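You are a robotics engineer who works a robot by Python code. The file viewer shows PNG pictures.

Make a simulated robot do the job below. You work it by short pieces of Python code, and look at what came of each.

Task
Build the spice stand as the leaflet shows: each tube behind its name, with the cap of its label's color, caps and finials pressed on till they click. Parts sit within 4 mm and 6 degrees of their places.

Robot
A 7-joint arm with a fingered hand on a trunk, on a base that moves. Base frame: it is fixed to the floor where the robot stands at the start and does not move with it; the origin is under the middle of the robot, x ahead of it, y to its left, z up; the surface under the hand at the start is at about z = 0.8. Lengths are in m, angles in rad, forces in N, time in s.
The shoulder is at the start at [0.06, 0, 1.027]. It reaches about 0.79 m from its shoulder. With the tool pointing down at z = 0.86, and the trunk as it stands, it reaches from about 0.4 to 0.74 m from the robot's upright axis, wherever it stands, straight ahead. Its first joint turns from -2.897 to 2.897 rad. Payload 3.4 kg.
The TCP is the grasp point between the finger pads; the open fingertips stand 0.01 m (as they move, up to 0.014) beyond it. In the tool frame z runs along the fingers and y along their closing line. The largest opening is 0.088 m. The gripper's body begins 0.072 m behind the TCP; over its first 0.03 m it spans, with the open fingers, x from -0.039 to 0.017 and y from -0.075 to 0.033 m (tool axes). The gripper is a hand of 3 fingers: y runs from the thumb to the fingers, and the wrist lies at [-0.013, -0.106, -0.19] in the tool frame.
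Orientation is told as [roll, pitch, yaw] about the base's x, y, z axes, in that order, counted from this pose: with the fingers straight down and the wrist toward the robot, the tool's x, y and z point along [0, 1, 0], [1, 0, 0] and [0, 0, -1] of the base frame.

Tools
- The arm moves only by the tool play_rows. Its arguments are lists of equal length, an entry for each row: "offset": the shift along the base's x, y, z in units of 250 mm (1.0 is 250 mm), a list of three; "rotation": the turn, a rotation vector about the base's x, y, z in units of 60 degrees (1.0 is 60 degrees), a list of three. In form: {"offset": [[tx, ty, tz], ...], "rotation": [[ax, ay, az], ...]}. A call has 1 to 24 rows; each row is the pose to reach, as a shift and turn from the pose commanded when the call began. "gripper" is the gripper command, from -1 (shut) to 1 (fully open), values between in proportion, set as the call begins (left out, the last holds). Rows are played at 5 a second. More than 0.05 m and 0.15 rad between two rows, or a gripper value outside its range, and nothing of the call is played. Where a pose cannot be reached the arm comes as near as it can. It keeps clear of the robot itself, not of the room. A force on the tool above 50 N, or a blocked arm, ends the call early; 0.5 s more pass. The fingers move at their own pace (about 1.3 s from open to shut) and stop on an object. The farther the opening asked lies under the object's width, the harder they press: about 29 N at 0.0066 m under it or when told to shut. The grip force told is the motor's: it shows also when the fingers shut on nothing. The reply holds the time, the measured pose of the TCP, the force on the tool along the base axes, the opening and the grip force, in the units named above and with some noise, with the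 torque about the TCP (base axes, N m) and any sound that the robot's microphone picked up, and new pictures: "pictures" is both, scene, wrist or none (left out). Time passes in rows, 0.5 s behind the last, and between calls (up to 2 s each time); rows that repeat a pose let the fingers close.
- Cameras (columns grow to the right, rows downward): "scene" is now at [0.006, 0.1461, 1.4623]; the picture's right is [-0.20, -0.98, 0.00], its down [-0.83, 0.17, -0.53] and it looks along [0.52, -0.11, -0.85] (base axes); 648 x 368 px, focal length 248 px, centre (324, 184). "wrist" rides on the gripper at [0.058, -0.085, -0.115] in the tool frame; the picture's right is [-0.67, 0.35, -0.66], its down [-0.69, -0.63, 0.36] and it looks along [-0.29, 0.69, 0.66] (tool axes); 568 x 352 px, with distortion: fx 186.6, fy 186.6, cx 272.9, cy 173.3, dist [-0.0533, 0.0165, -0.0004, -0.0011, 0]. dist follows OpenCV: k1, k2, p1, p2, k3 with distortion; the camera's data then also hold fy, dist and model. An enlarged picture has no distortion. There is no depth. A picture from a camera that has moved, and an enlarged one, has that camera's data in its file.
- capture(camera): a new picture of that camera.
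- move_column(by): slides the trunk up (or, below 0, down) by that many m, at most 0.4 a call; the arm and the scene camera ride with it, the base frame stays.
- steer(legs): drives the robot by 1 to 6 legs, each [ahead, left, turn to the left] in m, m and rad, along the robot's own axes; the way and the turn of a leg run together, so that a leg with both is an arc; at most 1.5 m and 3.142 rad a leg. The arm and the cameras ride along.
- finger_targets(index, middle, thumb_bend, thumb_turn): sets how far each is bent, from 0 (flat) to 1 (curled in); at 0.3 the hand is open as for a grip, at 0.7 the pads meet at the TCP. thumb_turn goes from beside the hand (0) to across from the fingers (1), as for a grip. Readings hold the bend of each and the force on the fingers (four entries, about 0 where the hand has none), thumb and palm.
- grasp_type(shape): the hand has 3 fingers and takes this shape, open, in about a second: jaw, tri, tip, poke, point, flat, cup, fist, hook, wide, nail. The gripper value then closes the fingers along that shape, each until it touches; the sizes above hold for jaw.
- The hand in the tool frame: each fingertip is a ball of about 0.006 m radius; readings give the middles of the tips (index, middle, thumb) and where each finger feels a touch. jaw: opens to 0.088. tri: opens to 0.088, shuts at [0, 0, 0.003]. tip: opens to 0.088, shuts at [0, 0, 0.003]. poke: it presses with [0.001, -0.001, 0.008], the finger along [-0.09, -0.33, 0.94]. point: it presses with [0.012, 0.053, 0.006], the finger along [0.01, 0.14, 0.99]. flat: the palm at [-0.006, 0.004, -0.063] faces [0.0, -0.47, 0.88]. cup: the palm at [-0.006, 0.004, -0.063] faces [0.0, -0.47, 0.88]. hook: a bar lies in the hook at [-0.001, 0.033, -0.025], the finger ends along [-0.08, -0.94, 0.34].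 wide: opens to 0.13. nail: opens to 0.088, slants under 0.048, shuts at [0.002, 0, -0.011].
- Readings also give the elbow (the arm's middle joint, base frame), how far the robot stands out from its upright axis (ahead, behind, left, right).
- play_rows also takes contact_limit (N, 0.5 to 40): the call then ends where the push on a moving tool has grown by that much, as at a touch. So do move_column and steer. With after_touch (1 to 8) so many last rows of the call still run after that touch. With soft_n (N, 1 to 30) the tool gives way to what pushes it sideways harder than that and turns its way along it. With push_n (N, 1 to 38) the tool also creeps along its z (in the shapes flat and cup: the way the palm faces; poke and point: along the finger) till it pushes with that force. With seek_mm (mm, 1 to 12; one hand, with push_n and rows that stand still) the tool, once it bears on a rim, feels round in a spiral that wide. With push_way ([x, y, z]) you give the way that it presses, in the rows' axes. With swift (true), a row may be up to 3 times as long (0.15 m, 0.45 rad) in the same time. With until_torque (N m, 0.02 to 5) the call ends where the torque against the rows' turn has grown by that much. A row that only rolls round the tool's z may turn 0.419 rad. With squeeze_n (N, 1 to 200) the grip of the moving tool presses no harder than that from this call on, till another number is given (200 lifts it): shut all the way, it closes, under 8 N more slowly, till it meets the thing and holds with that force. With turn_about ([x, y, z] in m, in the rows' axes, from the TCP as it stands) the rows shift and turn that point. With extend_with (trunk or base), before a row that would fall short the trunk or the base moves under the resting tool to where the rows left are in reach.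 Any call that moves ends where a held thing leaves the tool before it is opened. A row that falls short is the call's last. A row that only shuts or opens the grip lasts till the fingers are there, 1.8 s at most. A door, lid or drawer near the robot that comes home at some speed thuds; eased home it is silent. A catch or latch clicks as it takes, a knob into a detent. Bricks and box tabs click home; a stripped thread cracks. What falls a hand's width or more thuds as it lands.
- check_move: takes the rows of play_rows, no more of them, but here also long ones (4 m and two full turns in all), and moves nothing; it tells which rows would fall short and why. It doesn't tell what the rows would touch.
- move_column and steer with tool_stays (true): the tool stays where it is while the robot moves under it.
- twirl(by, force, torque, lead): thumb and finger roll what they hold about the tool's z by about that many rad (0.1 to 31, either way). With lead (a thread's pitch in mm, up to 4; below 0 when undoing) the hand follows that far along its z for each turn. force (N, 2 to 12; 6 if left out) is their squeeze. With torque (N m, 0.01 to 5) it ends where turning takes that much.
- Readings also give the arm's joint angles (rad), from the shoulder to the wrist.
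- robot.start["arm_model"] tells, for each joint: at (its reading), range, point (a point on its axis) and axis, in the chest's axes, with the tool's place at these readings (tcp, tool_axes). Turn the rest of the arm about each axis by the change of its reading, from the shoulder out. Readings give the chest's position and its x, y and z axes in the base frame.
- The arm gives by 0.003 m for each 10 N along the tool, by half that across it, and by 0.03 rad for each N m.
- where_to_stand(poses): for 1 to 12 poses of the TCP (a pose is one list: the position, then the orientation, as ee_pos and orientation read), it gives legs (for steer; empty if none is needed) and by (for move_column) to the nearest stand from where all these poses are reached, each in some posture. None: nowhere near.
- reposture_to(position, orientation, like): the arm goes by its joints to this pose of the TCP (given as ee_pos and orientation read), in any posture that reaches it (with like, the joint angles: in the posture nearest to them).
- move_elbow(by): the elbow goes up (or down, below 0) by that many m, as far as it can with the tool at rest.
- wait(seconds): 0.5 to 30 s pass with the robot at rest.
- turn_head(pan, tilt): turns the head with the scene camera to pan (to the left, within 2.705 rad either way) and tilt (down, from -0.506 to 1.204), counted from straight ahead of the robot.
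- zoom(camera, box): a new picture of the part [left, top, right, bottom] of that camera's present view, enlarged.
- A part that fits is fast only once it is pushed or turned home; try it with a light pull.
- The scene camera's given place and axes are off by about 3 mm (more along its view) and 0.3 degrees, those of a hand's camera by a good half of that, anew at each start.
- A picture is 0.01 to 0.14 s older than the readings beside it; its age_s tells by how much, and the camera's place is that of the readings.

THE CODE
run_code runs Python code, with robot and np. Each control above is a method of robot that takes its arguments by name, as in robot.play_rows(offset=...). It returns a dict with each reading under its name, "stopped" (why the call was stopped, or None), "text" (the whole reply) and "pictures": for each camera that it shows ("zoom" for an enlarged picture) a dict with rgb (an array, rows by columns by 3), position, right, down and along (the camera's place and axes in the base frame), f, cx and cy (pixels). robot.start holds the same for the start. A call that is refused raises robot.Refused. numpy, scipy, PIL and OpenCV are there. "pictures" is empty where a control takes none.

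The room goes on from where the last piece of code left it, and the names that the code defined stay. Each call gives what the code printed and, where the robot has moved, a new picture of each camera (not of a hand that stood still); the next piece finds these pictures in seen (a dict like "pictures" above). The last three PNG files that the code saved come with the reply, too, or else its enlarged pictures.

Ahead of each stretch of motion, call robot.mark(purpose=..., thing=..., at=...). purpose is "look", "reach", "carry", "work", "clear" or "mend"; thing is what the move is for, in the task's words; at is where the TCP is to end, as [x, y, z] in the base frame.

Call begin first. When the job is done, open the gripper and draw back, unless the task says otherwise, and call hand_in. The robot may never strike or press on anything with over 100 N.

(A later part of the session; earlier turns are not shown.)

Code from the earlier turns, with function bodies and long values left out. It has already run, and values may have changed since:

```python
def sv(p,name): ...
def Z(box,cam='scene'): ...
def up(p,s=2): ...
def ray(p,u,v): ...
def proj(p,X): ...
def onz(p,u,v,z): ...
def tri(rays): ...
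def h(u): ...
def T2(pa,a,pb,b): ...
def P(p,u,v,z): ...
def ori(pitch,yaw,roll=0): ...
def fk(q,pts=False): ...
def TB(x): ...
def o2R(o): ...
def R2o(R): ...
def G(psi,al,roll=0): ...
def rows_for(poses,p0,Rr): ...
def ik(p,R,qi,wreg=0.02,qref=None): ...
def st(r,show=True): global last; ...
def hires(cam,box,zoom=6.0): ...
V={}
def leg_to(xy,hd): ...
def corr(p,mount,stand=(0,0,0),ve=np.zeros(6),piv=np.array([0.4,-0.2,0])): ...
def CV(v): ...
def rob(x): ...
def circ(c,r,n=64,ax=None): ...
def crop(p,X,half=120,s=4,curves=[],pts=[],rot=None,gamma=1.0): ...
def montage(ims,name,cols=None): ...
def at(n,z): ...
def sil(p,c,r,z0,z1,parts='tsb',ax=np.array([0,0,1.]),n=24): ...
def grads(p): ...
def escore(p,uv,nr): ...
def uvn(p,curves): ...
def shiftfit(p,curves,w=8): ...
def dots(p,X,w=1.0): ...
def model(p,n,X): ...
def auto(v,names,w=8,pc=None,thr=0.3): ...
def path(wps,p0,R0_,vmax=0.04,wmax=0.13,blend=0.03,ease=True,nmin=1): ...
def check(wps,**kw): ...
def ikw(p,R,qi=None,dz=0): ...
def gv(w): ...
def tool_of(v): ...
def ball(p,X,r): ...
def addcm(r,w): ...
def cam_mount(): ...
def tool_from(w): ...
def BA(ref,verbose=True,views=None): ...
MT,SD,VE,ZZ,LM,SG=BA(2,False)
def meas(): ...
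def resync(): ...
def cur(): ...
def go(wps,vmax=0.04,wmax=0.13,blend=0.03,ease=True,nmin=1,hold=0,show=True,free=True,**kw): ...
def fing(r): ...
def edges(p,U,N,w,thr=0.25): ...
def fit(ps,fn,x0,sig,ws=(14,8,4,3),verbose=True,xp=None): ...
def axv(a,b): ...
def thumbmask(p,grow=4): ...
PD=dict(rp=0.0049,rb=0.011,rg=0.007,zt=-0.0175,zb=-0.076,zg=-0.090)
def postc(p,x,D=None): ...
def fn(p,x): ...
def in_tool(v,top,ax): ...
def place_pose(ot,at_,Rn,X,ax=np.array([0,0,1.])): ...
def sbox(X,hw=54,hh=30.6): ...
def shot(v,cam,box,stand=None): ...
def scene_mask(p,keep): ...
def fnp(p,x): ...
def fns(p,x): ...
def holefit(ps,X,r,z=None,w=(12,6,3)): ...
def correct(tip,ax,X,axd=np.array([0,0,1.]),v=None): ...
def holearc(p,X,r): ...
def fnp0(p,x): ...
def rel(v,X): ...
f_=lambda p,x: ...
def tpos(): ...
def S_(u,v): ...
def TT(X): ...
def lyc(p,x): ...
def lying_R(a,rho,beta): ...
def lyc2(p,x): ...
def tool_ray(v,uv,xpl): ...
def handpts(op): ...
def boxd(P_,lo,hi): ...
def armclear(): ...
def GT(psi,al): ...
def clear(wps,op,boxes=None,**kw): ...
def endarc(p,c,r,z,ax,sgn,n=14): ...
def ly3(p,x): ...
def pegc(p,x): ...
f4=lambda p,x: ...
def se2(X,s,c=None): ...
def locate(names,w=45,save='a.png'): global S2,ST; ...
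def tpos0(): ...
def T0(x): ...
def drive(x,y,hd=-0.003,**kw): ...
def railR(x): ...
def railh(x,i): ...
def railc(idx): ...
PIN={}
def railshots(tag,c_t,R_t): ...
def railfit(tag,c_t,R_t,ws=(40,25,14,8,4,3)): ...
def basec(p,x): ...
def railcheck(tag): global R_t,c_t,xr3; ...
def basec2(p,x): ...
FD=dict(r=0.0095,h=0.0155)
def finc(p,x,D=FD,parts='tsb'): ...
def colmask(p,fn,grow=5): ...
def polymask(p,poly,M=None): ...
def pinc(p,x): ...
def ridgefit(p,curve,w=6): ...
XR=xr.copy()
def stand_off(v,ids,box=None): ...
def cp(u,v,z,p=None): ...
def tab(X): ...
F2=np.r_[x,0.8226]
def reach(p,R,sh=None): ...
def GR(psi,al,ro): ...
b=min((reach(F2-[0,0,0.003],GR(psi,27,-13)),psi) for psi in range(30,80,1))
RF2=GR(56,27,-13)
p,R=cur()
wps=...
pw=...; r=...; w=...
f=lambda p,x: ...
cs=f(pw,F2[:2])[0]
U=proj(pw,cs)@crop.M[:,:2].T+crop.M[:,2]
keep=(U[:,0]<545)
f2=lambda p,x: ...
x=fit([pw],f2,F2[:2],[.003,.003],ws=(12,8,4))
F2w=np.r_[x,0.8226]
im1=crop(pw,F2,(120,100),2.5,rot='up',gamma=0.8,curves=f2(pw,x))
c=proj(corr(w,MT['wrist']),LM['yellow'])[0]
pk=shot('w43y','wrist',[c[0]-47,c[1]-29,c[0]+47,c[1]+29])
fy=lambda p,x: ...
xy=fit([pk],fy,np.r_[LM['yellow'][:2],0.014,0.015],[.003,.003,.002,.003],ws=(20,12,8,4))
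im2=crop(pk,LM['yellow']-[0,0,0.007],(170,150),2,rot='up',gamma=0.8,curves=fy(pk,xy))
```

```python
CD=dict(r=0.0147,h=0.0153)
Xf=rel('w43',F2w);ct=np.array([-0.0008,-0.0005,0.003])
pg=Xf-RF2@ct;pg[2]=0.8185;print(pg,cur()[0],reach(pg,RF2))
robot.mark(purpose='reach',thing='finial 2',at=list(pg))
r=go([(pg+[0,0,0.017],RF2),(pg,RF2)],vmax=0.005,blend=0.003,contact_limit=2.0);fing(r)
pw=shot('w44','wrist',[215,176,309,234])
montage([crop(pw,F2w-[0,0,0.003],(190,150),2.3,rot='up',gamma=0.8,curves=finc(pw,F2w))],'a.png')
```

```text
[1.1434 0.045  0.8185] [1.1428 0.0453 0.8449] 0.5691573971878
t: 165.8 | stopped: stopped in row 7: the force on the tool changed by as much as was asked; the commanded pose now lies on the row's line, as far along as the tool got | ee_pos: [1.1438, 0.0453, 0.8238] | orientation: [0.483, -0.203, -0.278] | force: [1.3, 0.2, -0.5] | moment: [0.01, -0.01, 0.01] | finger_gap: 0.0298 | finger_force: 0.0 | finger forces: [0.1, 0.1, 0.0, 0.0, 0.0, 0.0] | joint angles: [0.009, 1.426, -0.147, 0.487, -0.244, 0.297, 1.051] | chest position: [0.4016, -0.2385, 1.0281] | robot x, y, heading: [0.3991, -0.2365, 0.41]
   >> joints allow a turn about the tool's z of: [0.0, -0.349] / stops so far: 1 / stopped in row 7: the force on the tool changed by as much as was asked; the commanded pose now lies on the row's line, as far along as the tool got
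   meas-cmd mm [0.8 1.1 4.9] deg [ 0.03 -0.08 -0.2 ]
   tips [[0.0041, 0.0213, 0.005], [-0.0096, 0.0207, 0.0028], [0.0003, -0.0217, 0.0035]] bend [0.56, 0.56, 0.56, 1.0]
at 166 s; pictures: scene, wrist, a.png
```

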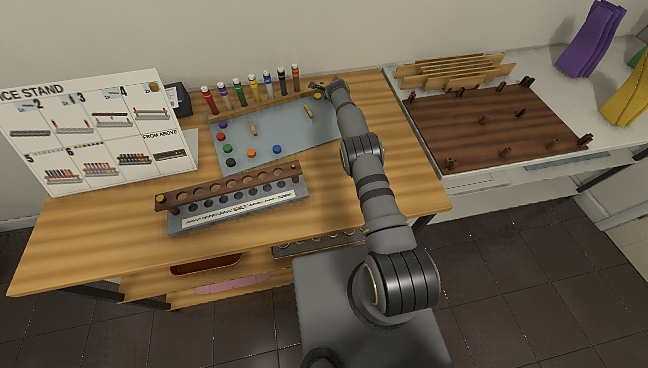

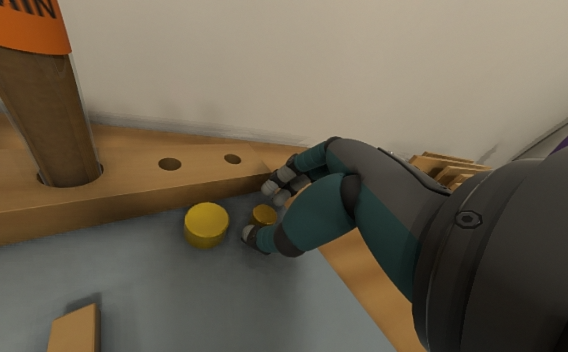

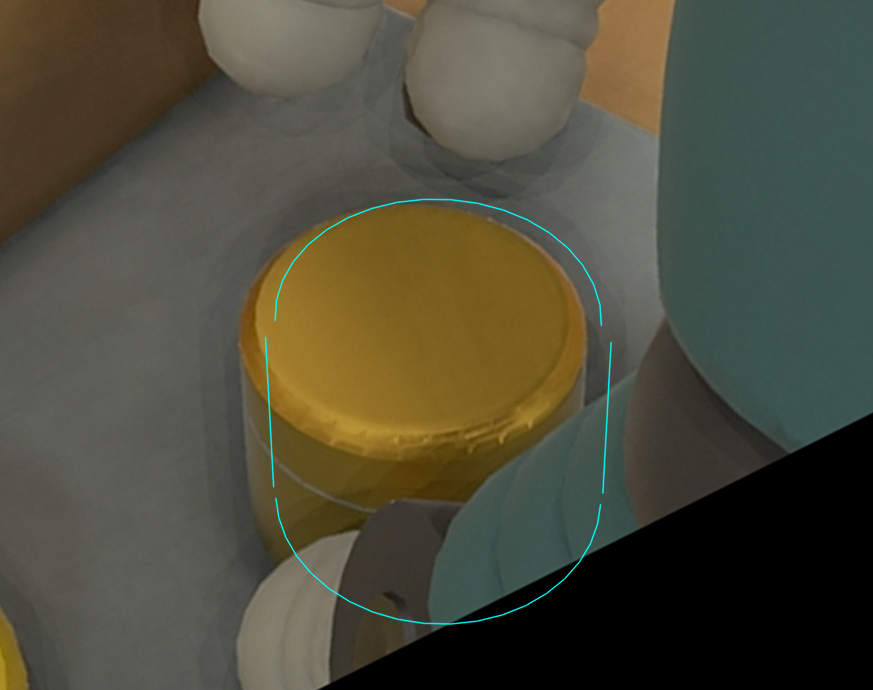

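```python
def keepfn(f,p,x0,cond):
    ks=[cond(proj(p,c)@crop.M[:,:2].T+crop.M[:,2]) for c in f(p,x0)]
    return lambda p,x:[c[k] for c,k in zip(f(p,x),ks) if k.sum()>=2]
f=lambda p,x:finc(p,np.r_[x,0.8226],parts='ts')
f2=keepfn(f,pw,F2w[:2],lambda U:(U[:,0]<400)|(U[:,1]<390))
x=fit([pw],f2,F2w[:2],[.003,.003],ws=(20,12,8,4));F2w=np.r_[x,0.8226]
t_,a_=in_tool('w44',F2w,np.array([0,0,1.]));print(F2w,t_,a_,'axis at z=.003',t_+a_*(0.003-t_[2])/a_[2],tool_from(V['w44'])[0])
montage([crop(pw,F2w-[0,0,0.003],(190,150),2.3,rot='up',gamma=0.8,curves=f2(pw,x))],'a.png')
```

```text
fit n [33] inl 27 med 0.52 sig [0.0002 0.0001]
[1.1423 0.0462 0.8226] [-0.0011 -0.0019 -0.0006] [ 0.4545  0.2017 -0.8676] axis at z=.003 [-0.003  -0.0027  0.003 ] [1.1445 0.0469 0.823 ]
at 166 s; pictures: a.png
```

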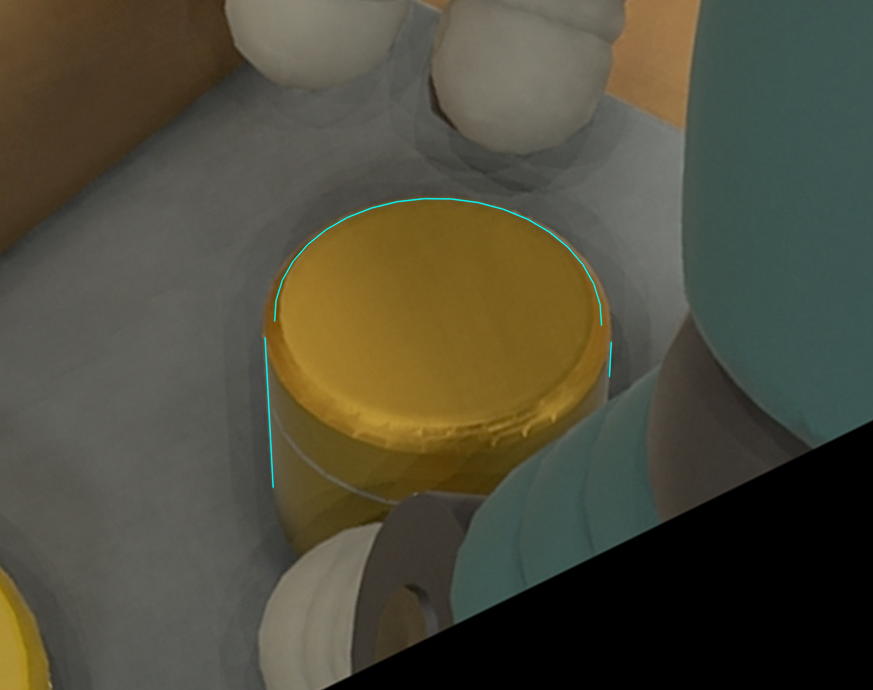

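```python
p,R=cur();d=R@np.array([-0.0016,-0.0018,0]);d[2]=0
pg=p+d;pg[2]=0.8195
r=go([(pg,RF2)],nmin=3,contact_limit=3.0);fing(r)
pw=shot('w45','wrist',[215,176,309,234])
crop(pw,F2w-[0,0,0.003],(190,150),2.3,rot='up')
f2=keepfn(f,pw,F2w[:2],lambda U:(U[:,0]<400)|(U[:,1]<350))
x=fit([pw],f2,F2w[:2],[.003,.003],ws=(25,14,8,4));F2w=np.r_[x,0.8226]
t_,a_=in_tool('w45',F2w,np.array([0,0,1.]));print(F2w,t_,a_,'axis at z=.003',t_+a_*(0.003-t_[2])/a_[2],tool_from(V['w45'])[0])
montage([crop(pw,F2w-[0,0,0.003],(190,150),2.3,rot='up',gamma=0.8,curves=f2(pw,x))],'a.png')
```

```text
t: 167.5 | stopped: stopped in row 3: the force on the tool changed by as much as was asked; the commanded pose now lies on the row's line, as far along as the tool got | ee_pos: [1.1421, 0.0457, 0.8221] | orientation: [0.482, -0.204, -0.27] | force: [1.2, 0.5, 2.5] | moment: [0.02, 0.02, -0.04] | finger_gap: 0.0287 | finger_force: 0.1 | finger forces: [0.1, 0.0, 0.1, 0.0, 2.8, 0.1] | joint angles: [0.01, 1.398, -0.141, 0.543, -0.246, 0.265, 1.042] | chest position: [0.4014, -0.2386, 1.0281] | robot x, y, heading: [0.3991, -0.2365, 0.41]
   >> touch: [-, -, [-0.0046, -0.0239, 0.0098]] / joints allow a turn about the tool's z of: [0.0, -0.349] / stops so far: 1 / stopped in row 3: the force on the tool changed by as much as was asked; the commanded pose now lies on the row's line, as far along as the tool got
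   meas-cmd mm [-0.2  0.2  3.3] deg [ 0.04 -0.12  0.28]
   tips [[0.0041, 0.0213, 0.005], [-0.0096, 0.0207, 0.0028], [0.0003, -0.0217, 0.0035]] bend [0.56, 0.56, 0.57, 1.0]
   fit n [30] inl 21 med 0.56 sig [0.0001 0.0001]
[1.1427 0.0456 0.8226] [0.0002 0.0005 0.0012] [ 0.456   0.2017 -0.8668] axis at z=.003 [-0.0007  0.0001  0.003 ] [1.1419 0.045  0.8235]
at 168 s; pictures: scene, wrist, a.png
```

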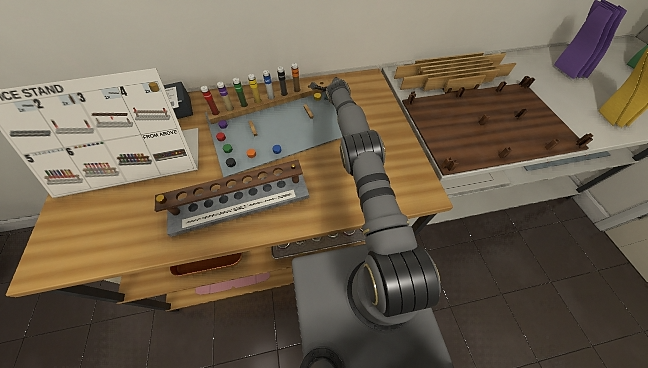

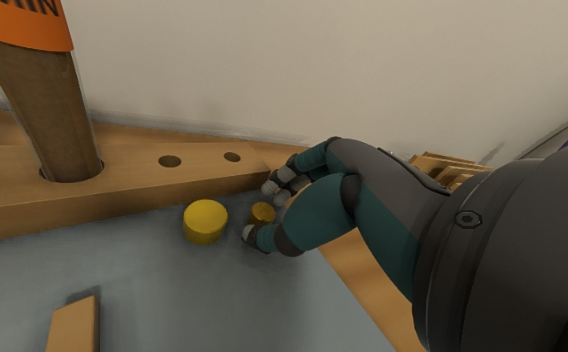

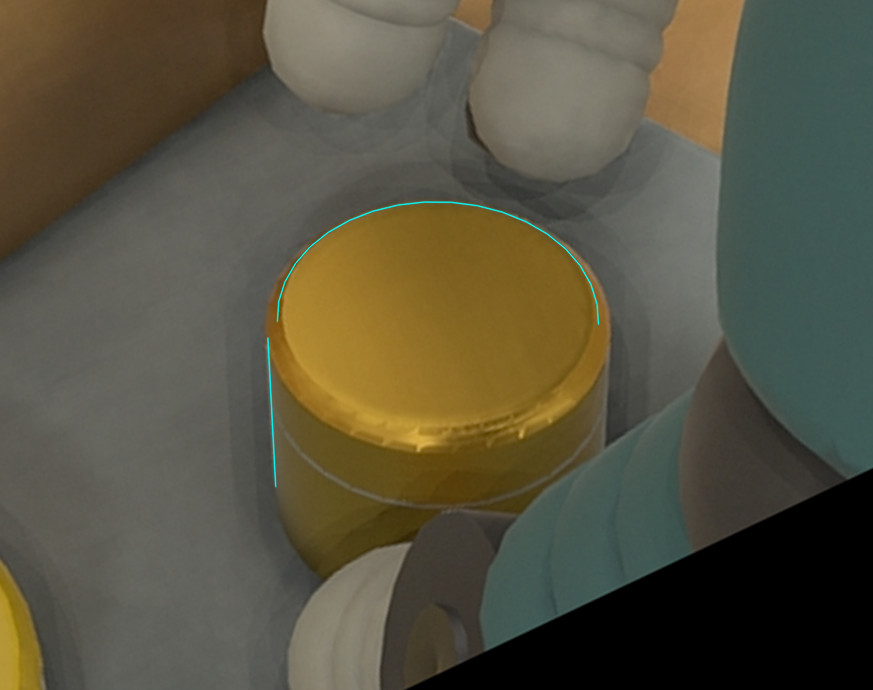

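```python
p,R=cur()
r=go([(p-[0,0,0.0012],R)],nmin=2,gripper=gv(0.0215),squeeze_n=12,free=False);fing(r)
r=go([cur()],gripper=-1,free=False);fing(r)
pw=shot('w46','wrist',[215,176,309,234])
montage([crop(pw,F2w-[0,0,0.003],(190,150),2.3,rot='up',gamma=0.8,curves=finc(pw,F2w))],'a.png')
```

```text
t: 169.0 | stopped: None | ee_pos: [1.1427, 0.0441, 0.8207] | orientation: [0.482, -0.204, -0.27] | force: [0.0, -0.4, 2.1] | moment: [0.03, -0.03, 0.02] | finger_gap: 0.0194 | finger_force: 2.4 | finger forces: [2.3, 0.0, 0.0, 0.0, 1.8, 0.0] | joint angles: [0.012, 1.407, -0.141, 0.532, -0.244, 0.267, 1.04] | chest position: [0.4013, -0.2386, 1.0281] | robot x, y, heading: [0.3991, -0.2365, 0.41]
   >> touch: [[0.0039, 0.0101, 0.0027], -, [0.0005, -0.0088, 0.0024]] / joints allow a turn about the tool's z of: [0.175, -0.349] / stops so far: 1
   meas-cmd mm [ 1.2 -1.4 -0.6] deg [ 0.02 -0.02  0.02]
   tips [[0.0049, 0.0137, 0.0034], [-0.009, 0.015, 0.0035], [0.001, -0.0144, 0.0019]] bend [0.63, 0.62, 0.61, 1.0]
t: 170.0 | stopped: None | ee_pos: [1.1419, 0.0459, 0.8215] | orientation: [0.482, -0.204, -0.268] | force: [-0.1, 0.2, 2.0] | moment: [0.01, -0.05, 0.0] | finger_gap: 0.0158 | finger_force: 12.3 | finger forces: [7.7, 3.0, 0.1, 0.0, 9.1, 0.1] | joint angles: [0.01, 1.408, -0.141, 0.529, -0.244, 0.269, 1.04] | chest position: [0.4015, -0.2385, 1.0281] | robot x, y, heading: [0.3991, -0.2365, 0.41]
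   >> mean force: [0.27, 0.26, 2.16] / touch: [[0.0029, 0.0097, 0.0021], [-0.0071, 0.01, 0.0028], [0.0003, -0.0089, 0.0029]] / joints allow a turn about the tool's z of: [0.175, -0.349] / stops so far: 1
   meas-cmd mm [ 0.1 -0.  -0.4] deg [-0.08 -0.03  0.06]
   tips [[0.0054, 0.012, 0.0035], [-0.0099, 0.0129, 0.0031], [-0.0003, -0.0122, 0.0015]] bend [0.64, 0.64, 0.63, 1.0]
at 170 s; pictures: scene, wrist, a.png
```

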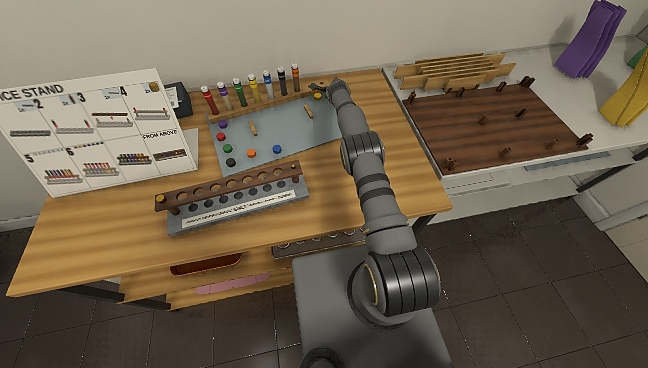

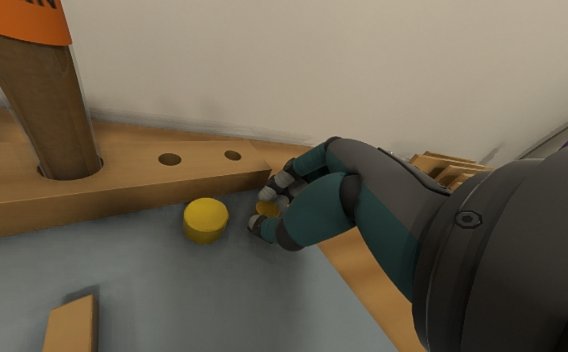

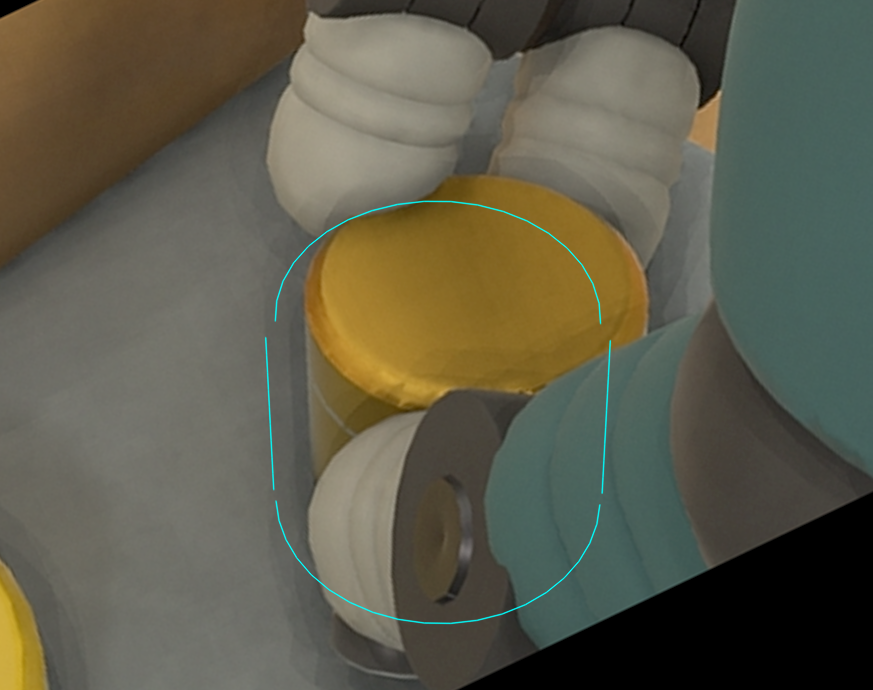

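```python
p,R=cur()
robot.mark(purpose='carry',thing='finial 2',at=list(PIN['hR']+[0,0,0.02]))
r=go([(p+[0,0,0.012],R),(p+T0([-0.012,0,0.035])-T0([0,0,0]),R)],vmax=0.015,blend=0.01);fing(r)
pw=shot('w47','wrist',[220,182,314,240])
pt,Rt_=tool_from(V['w47']);Xh=pt+Rt_@np.array([-0.001,0.001,-0.001])
montage([crop(pw,Xh-[0,0,0.003],(190,150),2.3,rot='up',gamma=0.8)],'a.png')
```

```text
t: 171.4 | stopped: None | ee_pos: [1.1314, 0.0399, 0.855] | orientation: [0.482, -0.204, -0.268] | force: [0.2, -0.6, -1.0] | moment: [0.0, -0.01, 0.02] | finger_gap: 0.0142 | finger_force: 8.8 | finger forces: [3.7, 4.1, 0.0, 0.0, 5.8, 0.0] | joint angles: [-0.016, 1.21, -0.162, 0.789, -0.244, 0.208, 1.049] | chest position: [0.4016, -0.2385, 1.0281] | robot x, y, heading: [0.3991, -0.2365, 0.41]
   >> touch: [[0.0023, 0.0082, 0.0068], [-0.0076, 0.0106, 0.0037], [0.0001, -0.0072, 0.0032]] / joints allow a turn about the tool's z of: [0.349, -0.524] / stops so far: 1
   meas-cmd mm [ 0.7 -0.9 -0.8] deg [-0.02 -0.04  0.1 ]
   tips [[0.0047, 0.0097, 0.0016], [-0.0086, 0.0134, 0.0025], [0.0014, -0.0113, 0.0018]] bend [0.69, 0.63, 0.64, 1.0]
at 171 s; pictures: scene, wrist, a.png
```

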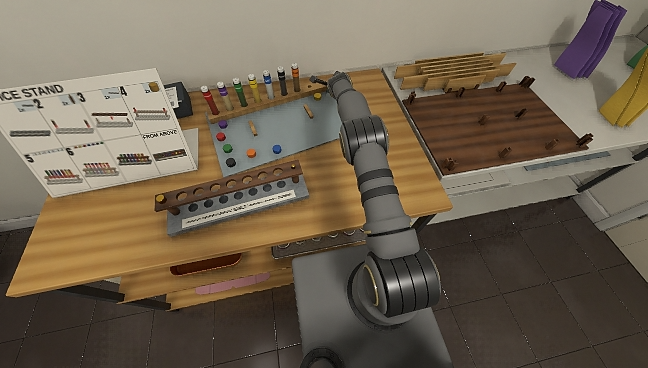

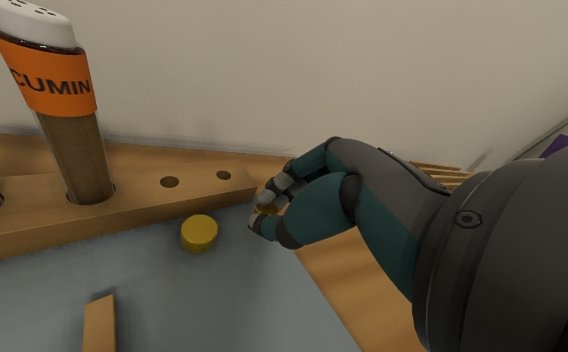

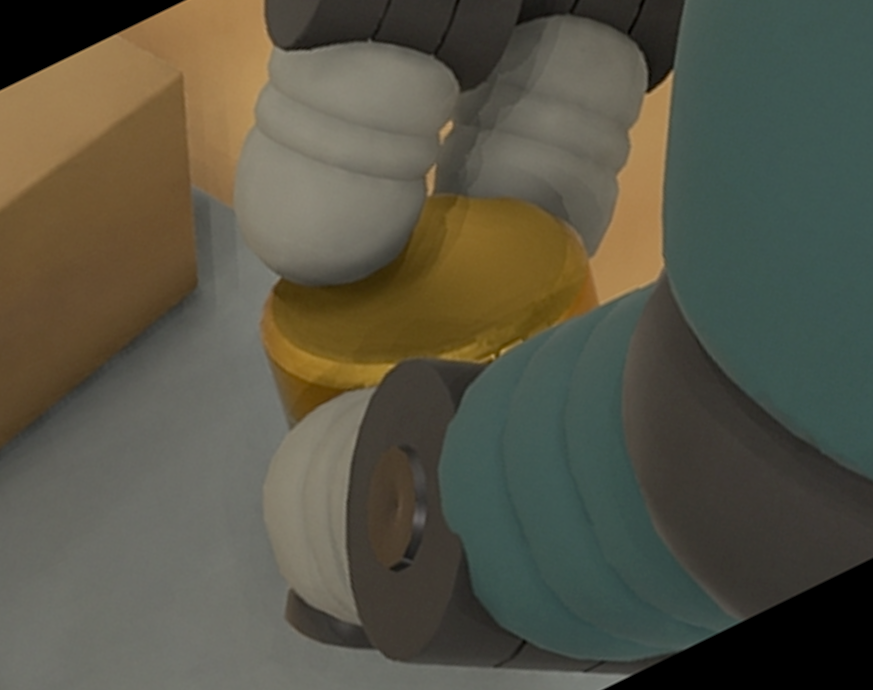

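```python
p,R=cur()
pa=T0([0.965,-0.43,0.838])
r=go([(pa,R)],vmax=0.03);fing(r)
pw2=shot('w48','wrist',[220,182,314,240])
pt,Rt_=tool_from(V['w48']);Xh2=pt+Rt_@np.array([-0.001,0.001,-0.001])
montage([crop(pw,Xh-[0,0,0.003],(150,130),2.3,rot='up',gamma=0.8),crop(pw2,Xh2-[0,0,0.003],(150,130),2.3,rot='up',gamma=0.8)],'a.png')
```

```text
t: 172.8 | stopped: None | ee_pos: [1.0585, 0.0064, 0.8379] | orientation: [0.482, -0.204, -0.268] | force: [-0.4, -0.5, 0.0] | moment: [0.03, -0.03, 0.02] | finger_gap: 0.0132 | finger_force: 8.5 | finger forces: [3.3, 4.7, 0.0, 0.0, 6.1, 0.1] | joint angles: [-0.201, 0.93, -0.375, 1.443, -0.19, -0.143, 1.122] | chest position: [0.4014, -0.2385, 1.0281] | robot x, y, heading: [0.3991, -0.2365, 0.41]
   >> touch: [[0.0018, 0.0083, 0.0066], [-0.0083, 0.0107, 0.004], [-0.0003, -0.0076, 0.0032]] / joints allow a turn about the tool's z of: [1.222, -1.745] / stops so far: 1
   meas-cmd mm [ 1.1  0.9 -0.3] deg [ 0.01 -0.03  0.03]
   tips [[0.0046, 0.0095, 0.0026], [-0.009, 0.0148, 0.0047], [0.0014, -0.0113, 0.0018]] bend [0.69, 0.62, 0.64, 1.0]
at 173 s; pictures: scene, wrist, a.png
```

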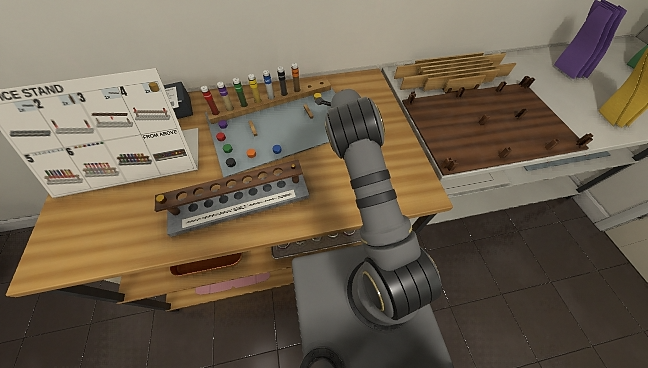

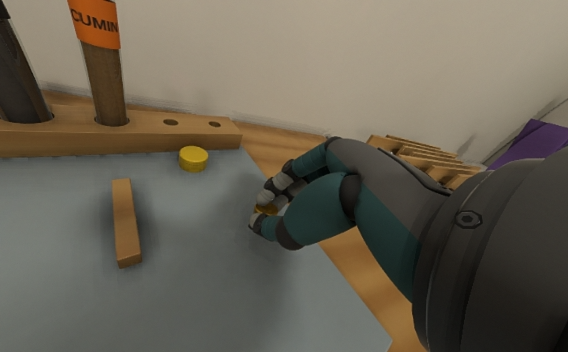

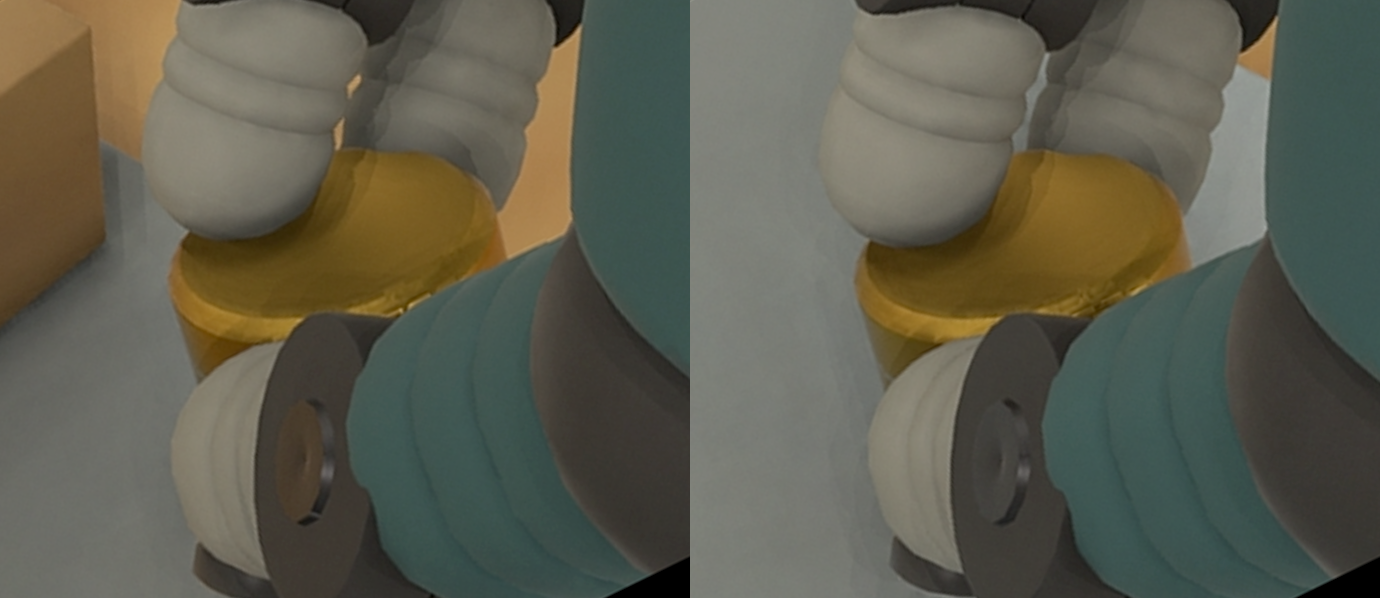

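```python
p,R=cur()
robot.mark(purpose='mend',thing='finial 2',at=[p[0],p[1],0.824])
r=go([(np.r_[p[:2],0.8205],R)],vmax=0.004,contact_limit=2.5);fing(r)
pw2=shot('w49','wrist',[220,182,314,240])
pt,Rt_=tool_from(V['w49']);Xh2=pt+Rt_@np.array([-0.001,0.001,-0.001])
montage([crop(pw2,Xh2-[0,0,0.003],(150,130),2.3,rot='up',gamma=0.8)],'a.png')
```

```text
t: 174.6 | stopped: stopped in row 6: the force on the tool changed by as much as was asked; the commanded pose now lies on the row's line, as far along as the tool got | ee_pos: [1.0574, 0.0061, 0.8262] | orientation: [0.482, -0.204, -0.268] | force: [0.0, 0.5, -0.5] | moment: [-0.03, 0.05, -0.03] | finger_gap: 0.0122 | finger_force: 10.9 | finger forces: [4.3, 5.3, 0.0, 0.0, 8.1, 0.0] | joint angles: [-0.208, 0.962, -0.386, 1.438, -0.171, -0.162, 1.121] | chest position: [0.4013, -0.2385, 1.0281] | robot x, y, heading: [0.3991, -0.2365, 0.41]
   >> touch: [[0.0023, 0.0073, 0.0079], [-0.0079, 0.0109, 0.0043], [-0.0008, -0.0062, 0.0023]] / joints allow a turn about the tool's z of: [1.222, -1.745] / stops so far: 1 / stopped in row 6: the force on the tool changed by as much as was asked; the commanded pose now lies on the row's line, as far along as the tool got
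   meas-cmd mm [-0.1  0.5  5.4] deg [-0.06 -0.02  0.01]
   tips [[0.0046, 0.0074, 0.0029], [-0.0094, 0.0137, 0.0024], [0.0005, -0.0113, 0.002]] bend [0.69, 0.63, 0.65, 1.0]
at 175 s; pictures: scene, wrist, a.png
```

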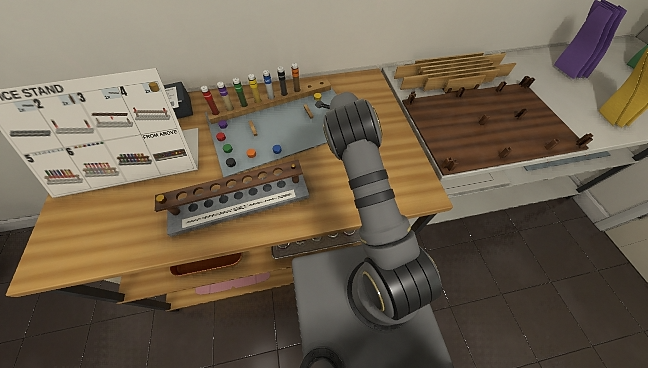

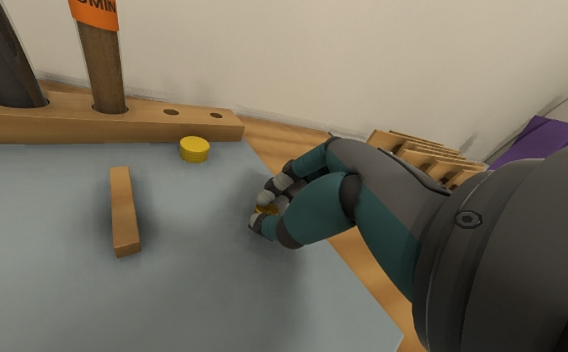

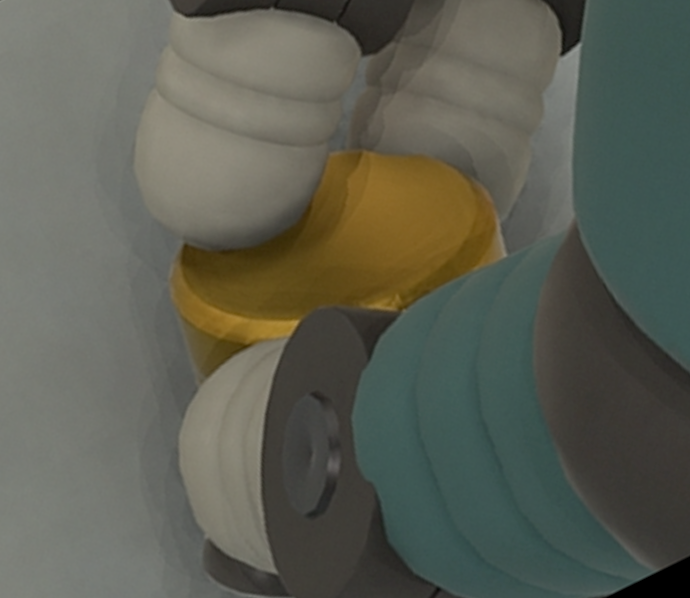

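```python
p,R=cur()
r=go([(p-[0,0,0.0012],R)],nmin=1,free=False,show=False)
r=go([cur()],gripper=gv(0.034),free=False);fing(r)
pw=shot('w50','wrist',[215,180,309,238])
pt,Rt_=tool_from(V['w50']);X0=np.r_[(pt+Rt_@np.array([-0.001,0.0,0.001]))[:2],0.8226]
montage([crop(pw,X0-[0,0,0.003],(190,150),2.3,rot='up',gamma=0.8,curves=finc(pw,X0))],'a.png')
```

```text
t: 176.6 | stopped: None | ee_pos: [1.0581, 0.0048, 0.8254] | orientation: [0.482, -0.204, -0.268] | force: [0.2, 0.0, 0.2] | moment: [-0.02, -0.01, -0.01] | finger_gap: 0.0341 | finger_force: 0.0 | finger forces: [0.0, 0.0, 0.1, 0.0, 0.0, 0.0] | joint angles: [-0.206, 0.967, -0.386, 1.436, -0.171, -0.166, 1.121] | chest position: [0.4014, -0.2385, 1.0281] | robot x, y, heading: [0.3991, -0.2365, 0.41]
   >> mean force: [-0.07, 0.19, 1.25] / joints allow a turn about the tool's z of: [1.222, -1.745] / stops so far: 1
   meas-cmd mm [-0.2 -1.1  0.1] deg [ 0.02  0.03 -0.08]
   tips [[0.0047, 0.0241, 0.0029], [-0.0087, 0.023, 0.0029], [-0.0003, -0.0225, 0.0021]] bend [0.54, 0.55, 0.55, 1.0]
at 177 s; pictures: scene, wrist, a.png
```

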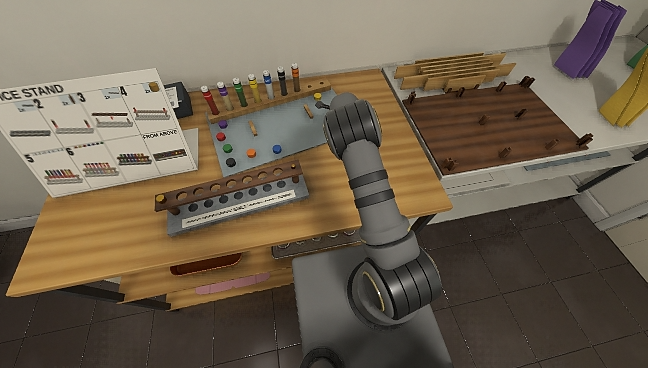

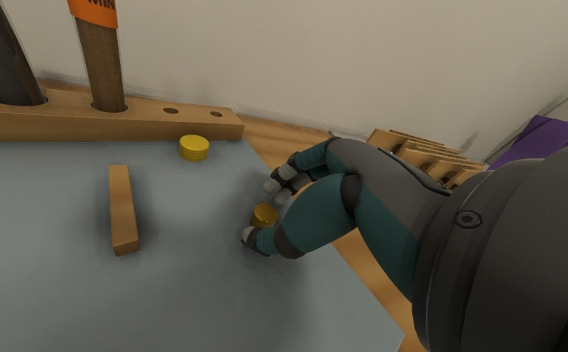

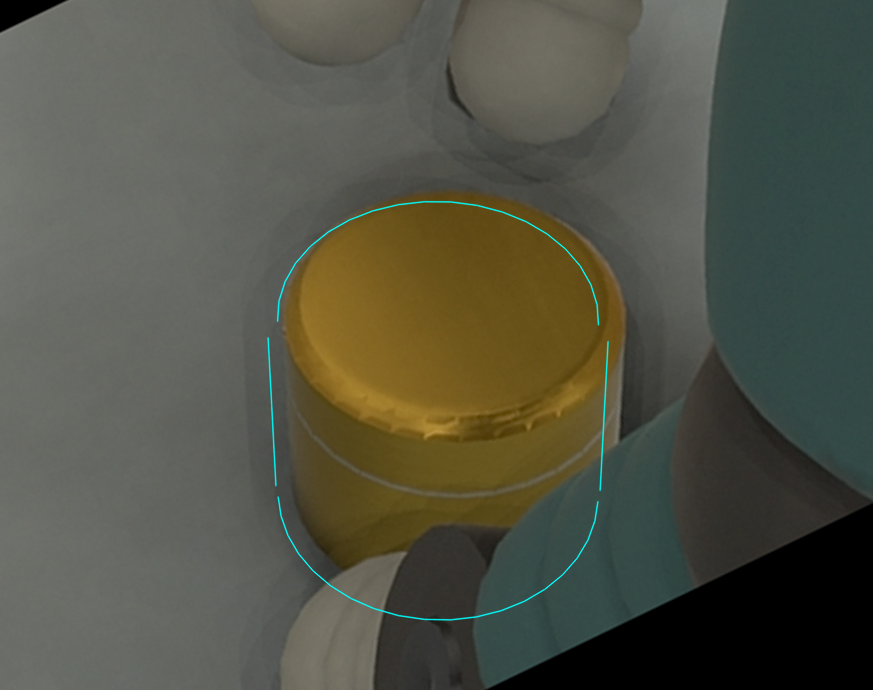

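```python
f=lambda p,x:finc(p,np.r_[x,0.8226],parts='ts')
f2=keepfn(f,pw,X0[:2],lambda U:(U[:,0]<400)|(U[:,1]<400))
x=fit([pw],f2,X0[:2],[.003,.003],ws=(25,14,8,4));F2w=np.r_[x,0.8226];Xf=rel('w50',F2w);print(F2w,Xf)
Rg=GT(80,0);pg=Xf-Rg@np.array([-0.0012,-0.0003,0]);pg[2]=0.8235
robot.mark(purpose='mend',thing='finial 2',at=list(pg))
r=go([(pg,Rg)],wmax=0.1);fing(r)
pw=shot('w51','wrist',[215,180,309,238])
crop(pw,F2w-[0,0,0.003],(190,150),2.3,rot='up')
f2=keepfn(f,pw,F2w[:2],lambda U:(U[:,0]<400)|(U[:,1]<350))
x=fit([pw],f2,F2w[:2],[.003,.003],ws=(25,14,8,4));F2w=np.r_[x,0.8226]
t_,a_=in_tool('w51',F2w,np.array([0,0,1.]));print(F2w,t_,a_,tool_from(V['w51'])[0])
montage([crop(pw,F2w-[0,0,0.003],(190,150),2.3,rot='up',gamma=0.8,curves=finc(pw,F2w))],'a.png')
```

```text
fit n [33] inl 28 med 0.44 sig [0.0002 0.0001]
[1.0583 0.0024 0.8226] [1.0587 0.0038 0.8231]
t: 178.8 | stopped: None | ee_pos: [1.058, 0.0039, 0.8219] | orientation: [-0.006, 0.001, 0.247] | force: [-0.2, -0.6, -0.9] | moment: [0.01, 0.02, 0.0] | finger_gap: 0.0344 | finger_force: 0.0 | finger forces: [0.1, 0.1, 0.1, 0.0, 0.1, 0.1] | joint angles: [0.209, 1.073, 0.279, 1.0, -0.567, 0.485, 0.433] | chest position: [0.4015, -0.2386, 1.0281] | robot x, y, heading: [0.3991, -0.2365, 0.41]
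   >> joints allow a turn about the tool's z of: [0.698, -0.698] / stops so far: 1
   meas-cmd mm [-0.1 -1.1 -1. ] deg [-0.32 -0.06 -0.15]
   tips [[0.005, 0.022, 0.0033], [-0.0095, 0.0232, 0.0038], [-0.0003, -0.0225, 0.0021]] bend [0.54, 0.55, 0.54, 1.0]
   fit n [29] inl 23 med 0.58 sig [0.0002 0.0001]
[1.0593 0.0032 0.8226] [-0.0008  0.      0.0005] [-0.0055  0.0004 -1.    ] [1.0591 0.004  0.8231]
at 179 s; pictures: scene, wrist, a.png
```

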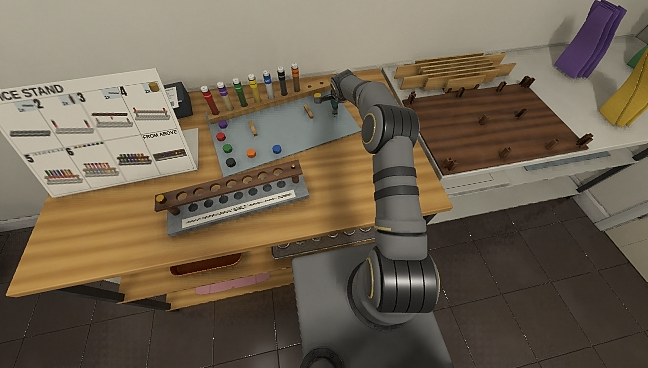

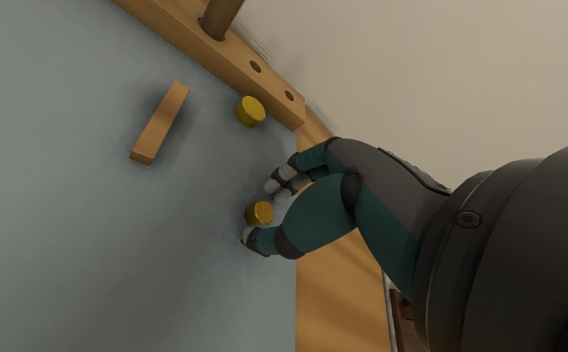

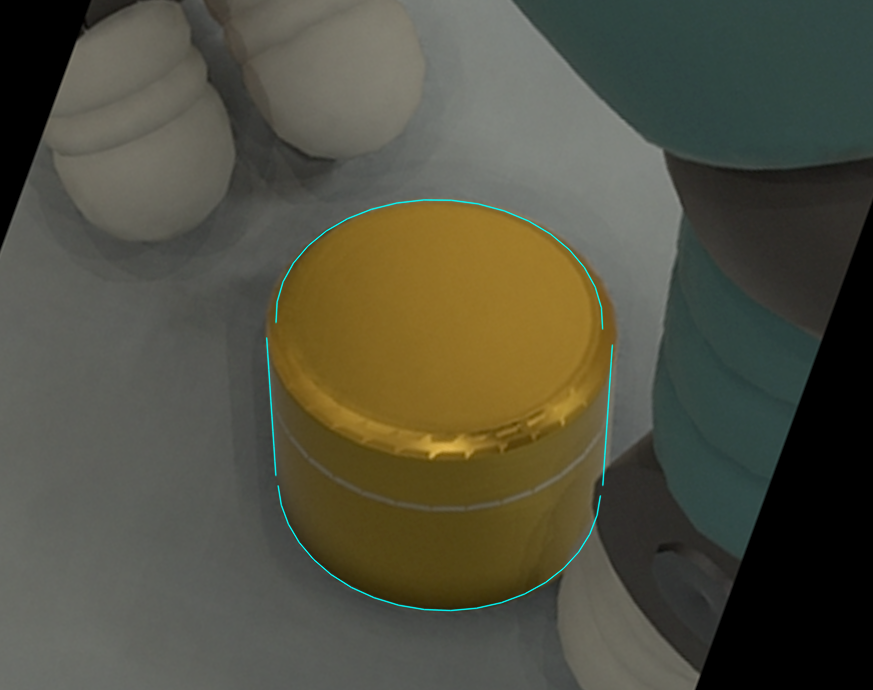

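```python
p,R=cur()
r=go([(p+R@np.array([0.0003,0,0.0035]),Rg)],nmin=2,squeeze_n=14,show=False)
r=go([cur()],gripper=-1,free=False);fing(r)
pw=shot('w52','wrist',[215,178,309,236])
crop(pw,F2w-[0,0,0.003],(190,150),2.3,rot='up')
f2=keepfn(lambda p,x:finc(p,np.r_[x,0.8226]),pw,F2w[:2],lambda U:(U[:,0]<420))
x=fit([pw],f2,F2w[:2],[.003,.003],ws=(25,14,8,4));F2w=np.r_[x,0.8226]
ft_t,a_=in_tool('w52',F2w,np.array([0,0,1.]));print(F2w,ft_t,a_,tool_from(V['w52'])[0])
im1=crop(pw,F2w-[0,0,0.003],(150,150),2.2,rot='up',gamma=0.8,curves=finc(pw,F2w))
if r['finger_force']>8 and 0.008<r['finger_gap']<0.02:
    p,R=cur();Rp=GT(105,0);ph=PIN['hR']+[0,0,0.0154+0.011]-Rp@ft_t
    wps=[(p+[0,0,0.04],R),(T0([0.80,-0.31,0.945]),GT(96,0)),(ph+[0,0,0.015],Rp),(ph,Rp)]
    if 'every row' in check(wps)['text']:
        robot.mark(purpose='carry',thing='finial 2',at=list(ph))
        r=go(wps,vmax=0.035);fing(r)
        pw=shot('w53','wrist',[205,185,299,243])
        im2=crop(pw,PIN['hR']+[0,0,0.012],(150,170),2.0,rot='up',gamma=0.7,curves=pinc(pw,PIN['hR']))
        montage([im1,im2],'a.png')
```

```text
t: 181.1 | stopped: None | ee_pos: [1.0581, 0.005, 0.818] | orientation: [-0.004, 0.001, 0.247] | force: [-0.3, 0.0, 0.7] | moment: [-0.02, 0.02, 0.0] | finger_gap: 0.0142 | finger_force: 9.8 | finger forces: [5.0, 3.4, 0.0, 0.0, 8.3, 0.1] | joint angles: [0.206, 1.08, 0.274, 0.997, -0.567, 0.478, 0.438] | chest position: [0.4016, -0.2386, 1.0281] | robot x, y, heading: [0.3991, -0.2365, 0.41]
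   >> mean force: [-0.18, -0.21, -0.12] / touch: [[0.0048, 0.0087, 0.0028], [-0.007, 0.0071, 0.0031], [-0.0013, -0.0102, 0.0016]] / joints allow a turn about the tool's z of: [0.698, -0.698] / stops so far: 1
   meas-cmd mm [-0.1  0.2 -0.6] deg [-0.18 -0.   -0.11]
   tips [[0.0064, 0.0111, 0.003], [-0.0101, 0.0097, 0.0026], [0.0004, -0.0142, 0.0025]] bend [0.66, 0.66, 0.62, 1.0]
   fit n [28] inl 23 med 0.49 sig [0.0002 0.0001]
[1.0607 0.0034 0.8226] [-0.0022  0.0014 -0.0031] [-0.005 -0.001 -1.   ] [1.0588 0.0051 0.8195]
12 rows: every row is in reach
t: 184.8 | stopped: None | ee_pos: [0.7246, 0.0621, 0.9257] | orientation: [0.0, 0.005, 0.685] | force: [0.1, -0.5, -0.1] | moment: [-0.01, 0.03, -0.03] | finger_gap: 0.012 | finger_force: 9.8 | finger forces: [5.2, 4.5, 0.1, 0.1, 8.7, 0.0] | joint angles: [0.307, -0.065, 0.677, 2.323, -0.11, 0.232, 0.208] | chest position: [0.4006, -0.2377, 1.0284] | robot x, y, heading: [0.3991, -0.2365, 0.41]
   >> touch: [[0.0041, 0.0084, 0.0031], [-0.006, 0.0073, 0.0032], [-0.0003, -0.0103, 0.0021]] / joints allow a turn about the tool's z of: [0.0, 0.0] / stops so far: 1
   meas-cmd mm [-0.2 -0.8  0.6] deg [-0.18  0.16 -0.02]
   tips [[0.005, 0.0113, 0.0024], [-0.0096, 0.0107, 0.0036], [0.0004, -0.0142, 0.0025]] bend [0.65, 0.66, 0.62, 1.0]
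at 185 s; pictures: scene, wrist, a.png
```

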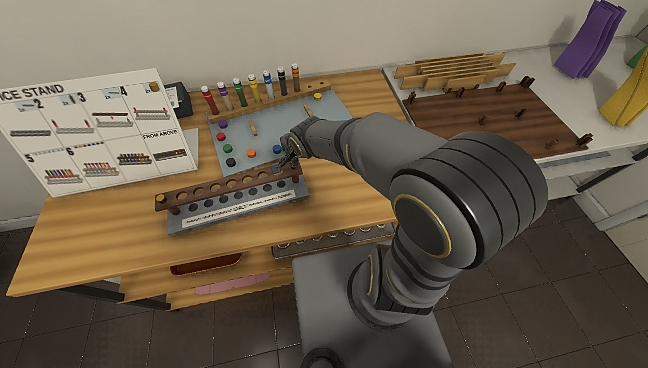

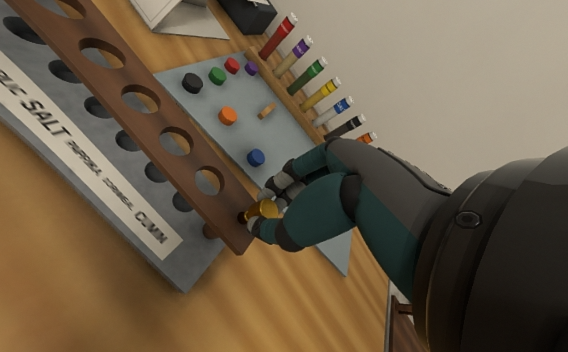

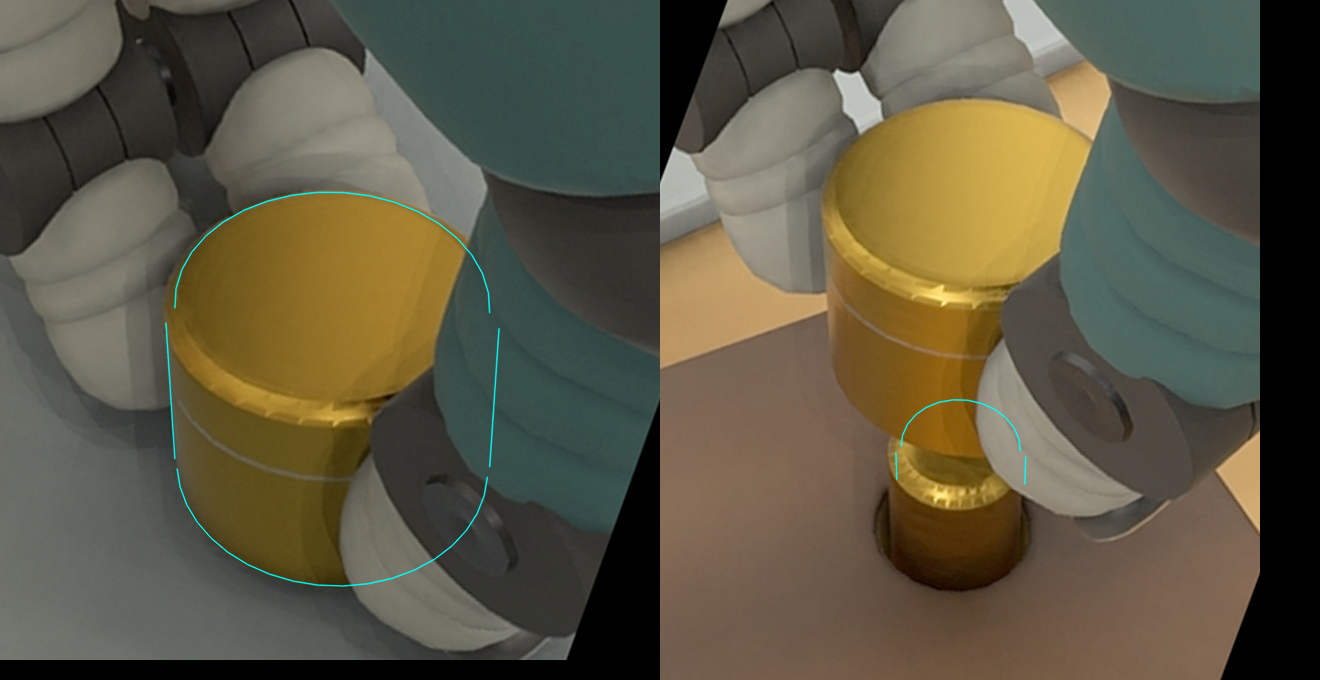

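```python
print([j['range'] for j in robot.start['arm_model']['joints']] if 'joints' in robot.start['arm_model'] else robot.start['arm_model'])
pt,Rt_=tool_from(V['w53']);Xh=pt+Rt_@ft_t
crop(pw,PIN['hR']+[0,0,0.012],(150,170),2.0,rot='up')
f2=keepfn(lambda p,x:finc(p,x),pw,np.r_[Xh,0,0],lambda U:(U[:,0]<310)|((U[:,1]<150)&(U[:,0]<420)))
x=fit([pw],f2,np.r_[Xh,0,0],[.0015,.0015,.0007,.03,.03],ws=(14,8,4,3));print(x,x[:3]-Xh,np.degrees(x[3:]))
fb=x[:3]-axv(x[3],x[4])*FD['h']
def pin2(p,x):
    c=np.r_[x,0.9015];return sil(p,c,PD['rp'],-0.007,-0.002,'s',n=8)+sil(p,c,PD['rp'],-0.001,-0.001,'T',n=16)
xp=fit([pw],pin2,PIN['hR'][:2],[.003,.003],ws=(12,8,4,3));pin_w=np.r_[xp,0.9015];print(pin_w,pin_w-PIN['hR'],'bottom-pin',fb-pin_w)
o1,pk,cs=stand_off('w53b',[5,6,7]);print('stand off',o1,tool_from(V['w53b'])[0]-pt)
montage([crop(pw,PIN['hR']+[0,0,0.012],(110,150),2.6,rot='up',gamma=0.7,curves=pin2(pw,xp)+finc(pw,x)),crop(pk,railh(XR,6),(280,290),1.3,rot='up',gamma=0.7,curves=cs)],'a.png')
p,R=cur();print(check([(p-[0,0,0.03],R)])['text'])
```

```text
{'at': [1.18089, -0.9992, 1.65649, 1.21405, 0.56043, 1.21684, 0.78941], 'range': [[-2.86234, 2.86234], [-1.46608, 2.05949], [-2.56563, 2.56563], [0.03491, 2.56563], [-2.86234, 2.86234], [-2.00713, 2.00713], [-3.00197, 3.00197]], 'point': [[0.0607, -0.0013, -0.1532], [0.0608, -0.0015, 0.0003], [0.0359, 0.0592, 0.0427], [0.0087, 0.2153, 0.1391], [0.0607, 0.3014, 0.1695], [0.2161, 0.4422, 0.1952], [0.2582, 0.4424, 0.1393]], 'axis': [[-0.0008, 0.0015, -1.0], [0.925, 0.38, -0.0002], [-0.3192, 0.7771, 0.5424], [-0.2847, 0.4673, -0.837], [0.7355, 0.6664, 0.1219], [-0.5679, 0.7046, -0.4254], [0.6014, 0.0024, -0.799]], 'slides': [False, False, False, False, False, False, False], 'tcp': [0.3219, 0.4554, 0.0054], 'tool_axes': [[-0.0011, 1.0,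 0.0022], [1.0, 0.0011, -0.0005], [-0.0005, 0.0022, -1.0]]}
   fit n [35] inl 30 med 0.28 sig [0.0009 0.0002 0.0008 0.0845 0.0214]
[ 0.7282  0.0612  0.9285  0.01   -0.002 ] [-0.0002  0.0003  0.0002] [ 0.5752 -0.1137]
   fit n [25] inl 21 med 0.22 sig [0.0001 0.0001]
[0.7276 0.0623 0.9015] [-0.0003  0.0004 -0.    ] bottom-pin [ 0.0005 -0.0011  0.0116]
   fit n [111] inl 83 med 0.67 sig [0.0001 0.0002 0.0003]
stand off [ 0.0001  0.0011 -0.0017] [0. 0. 0.]
2 rows: every row is in reach
every row is in reach
fingertips at the last pose, as now bent (base frame): [[0.731, 0.073, 0.892], [0.739, 0.062, 0.891], [0.715, 0.053, 0.893]]
at 185 s; pictures: scene, wrist, a.png
```

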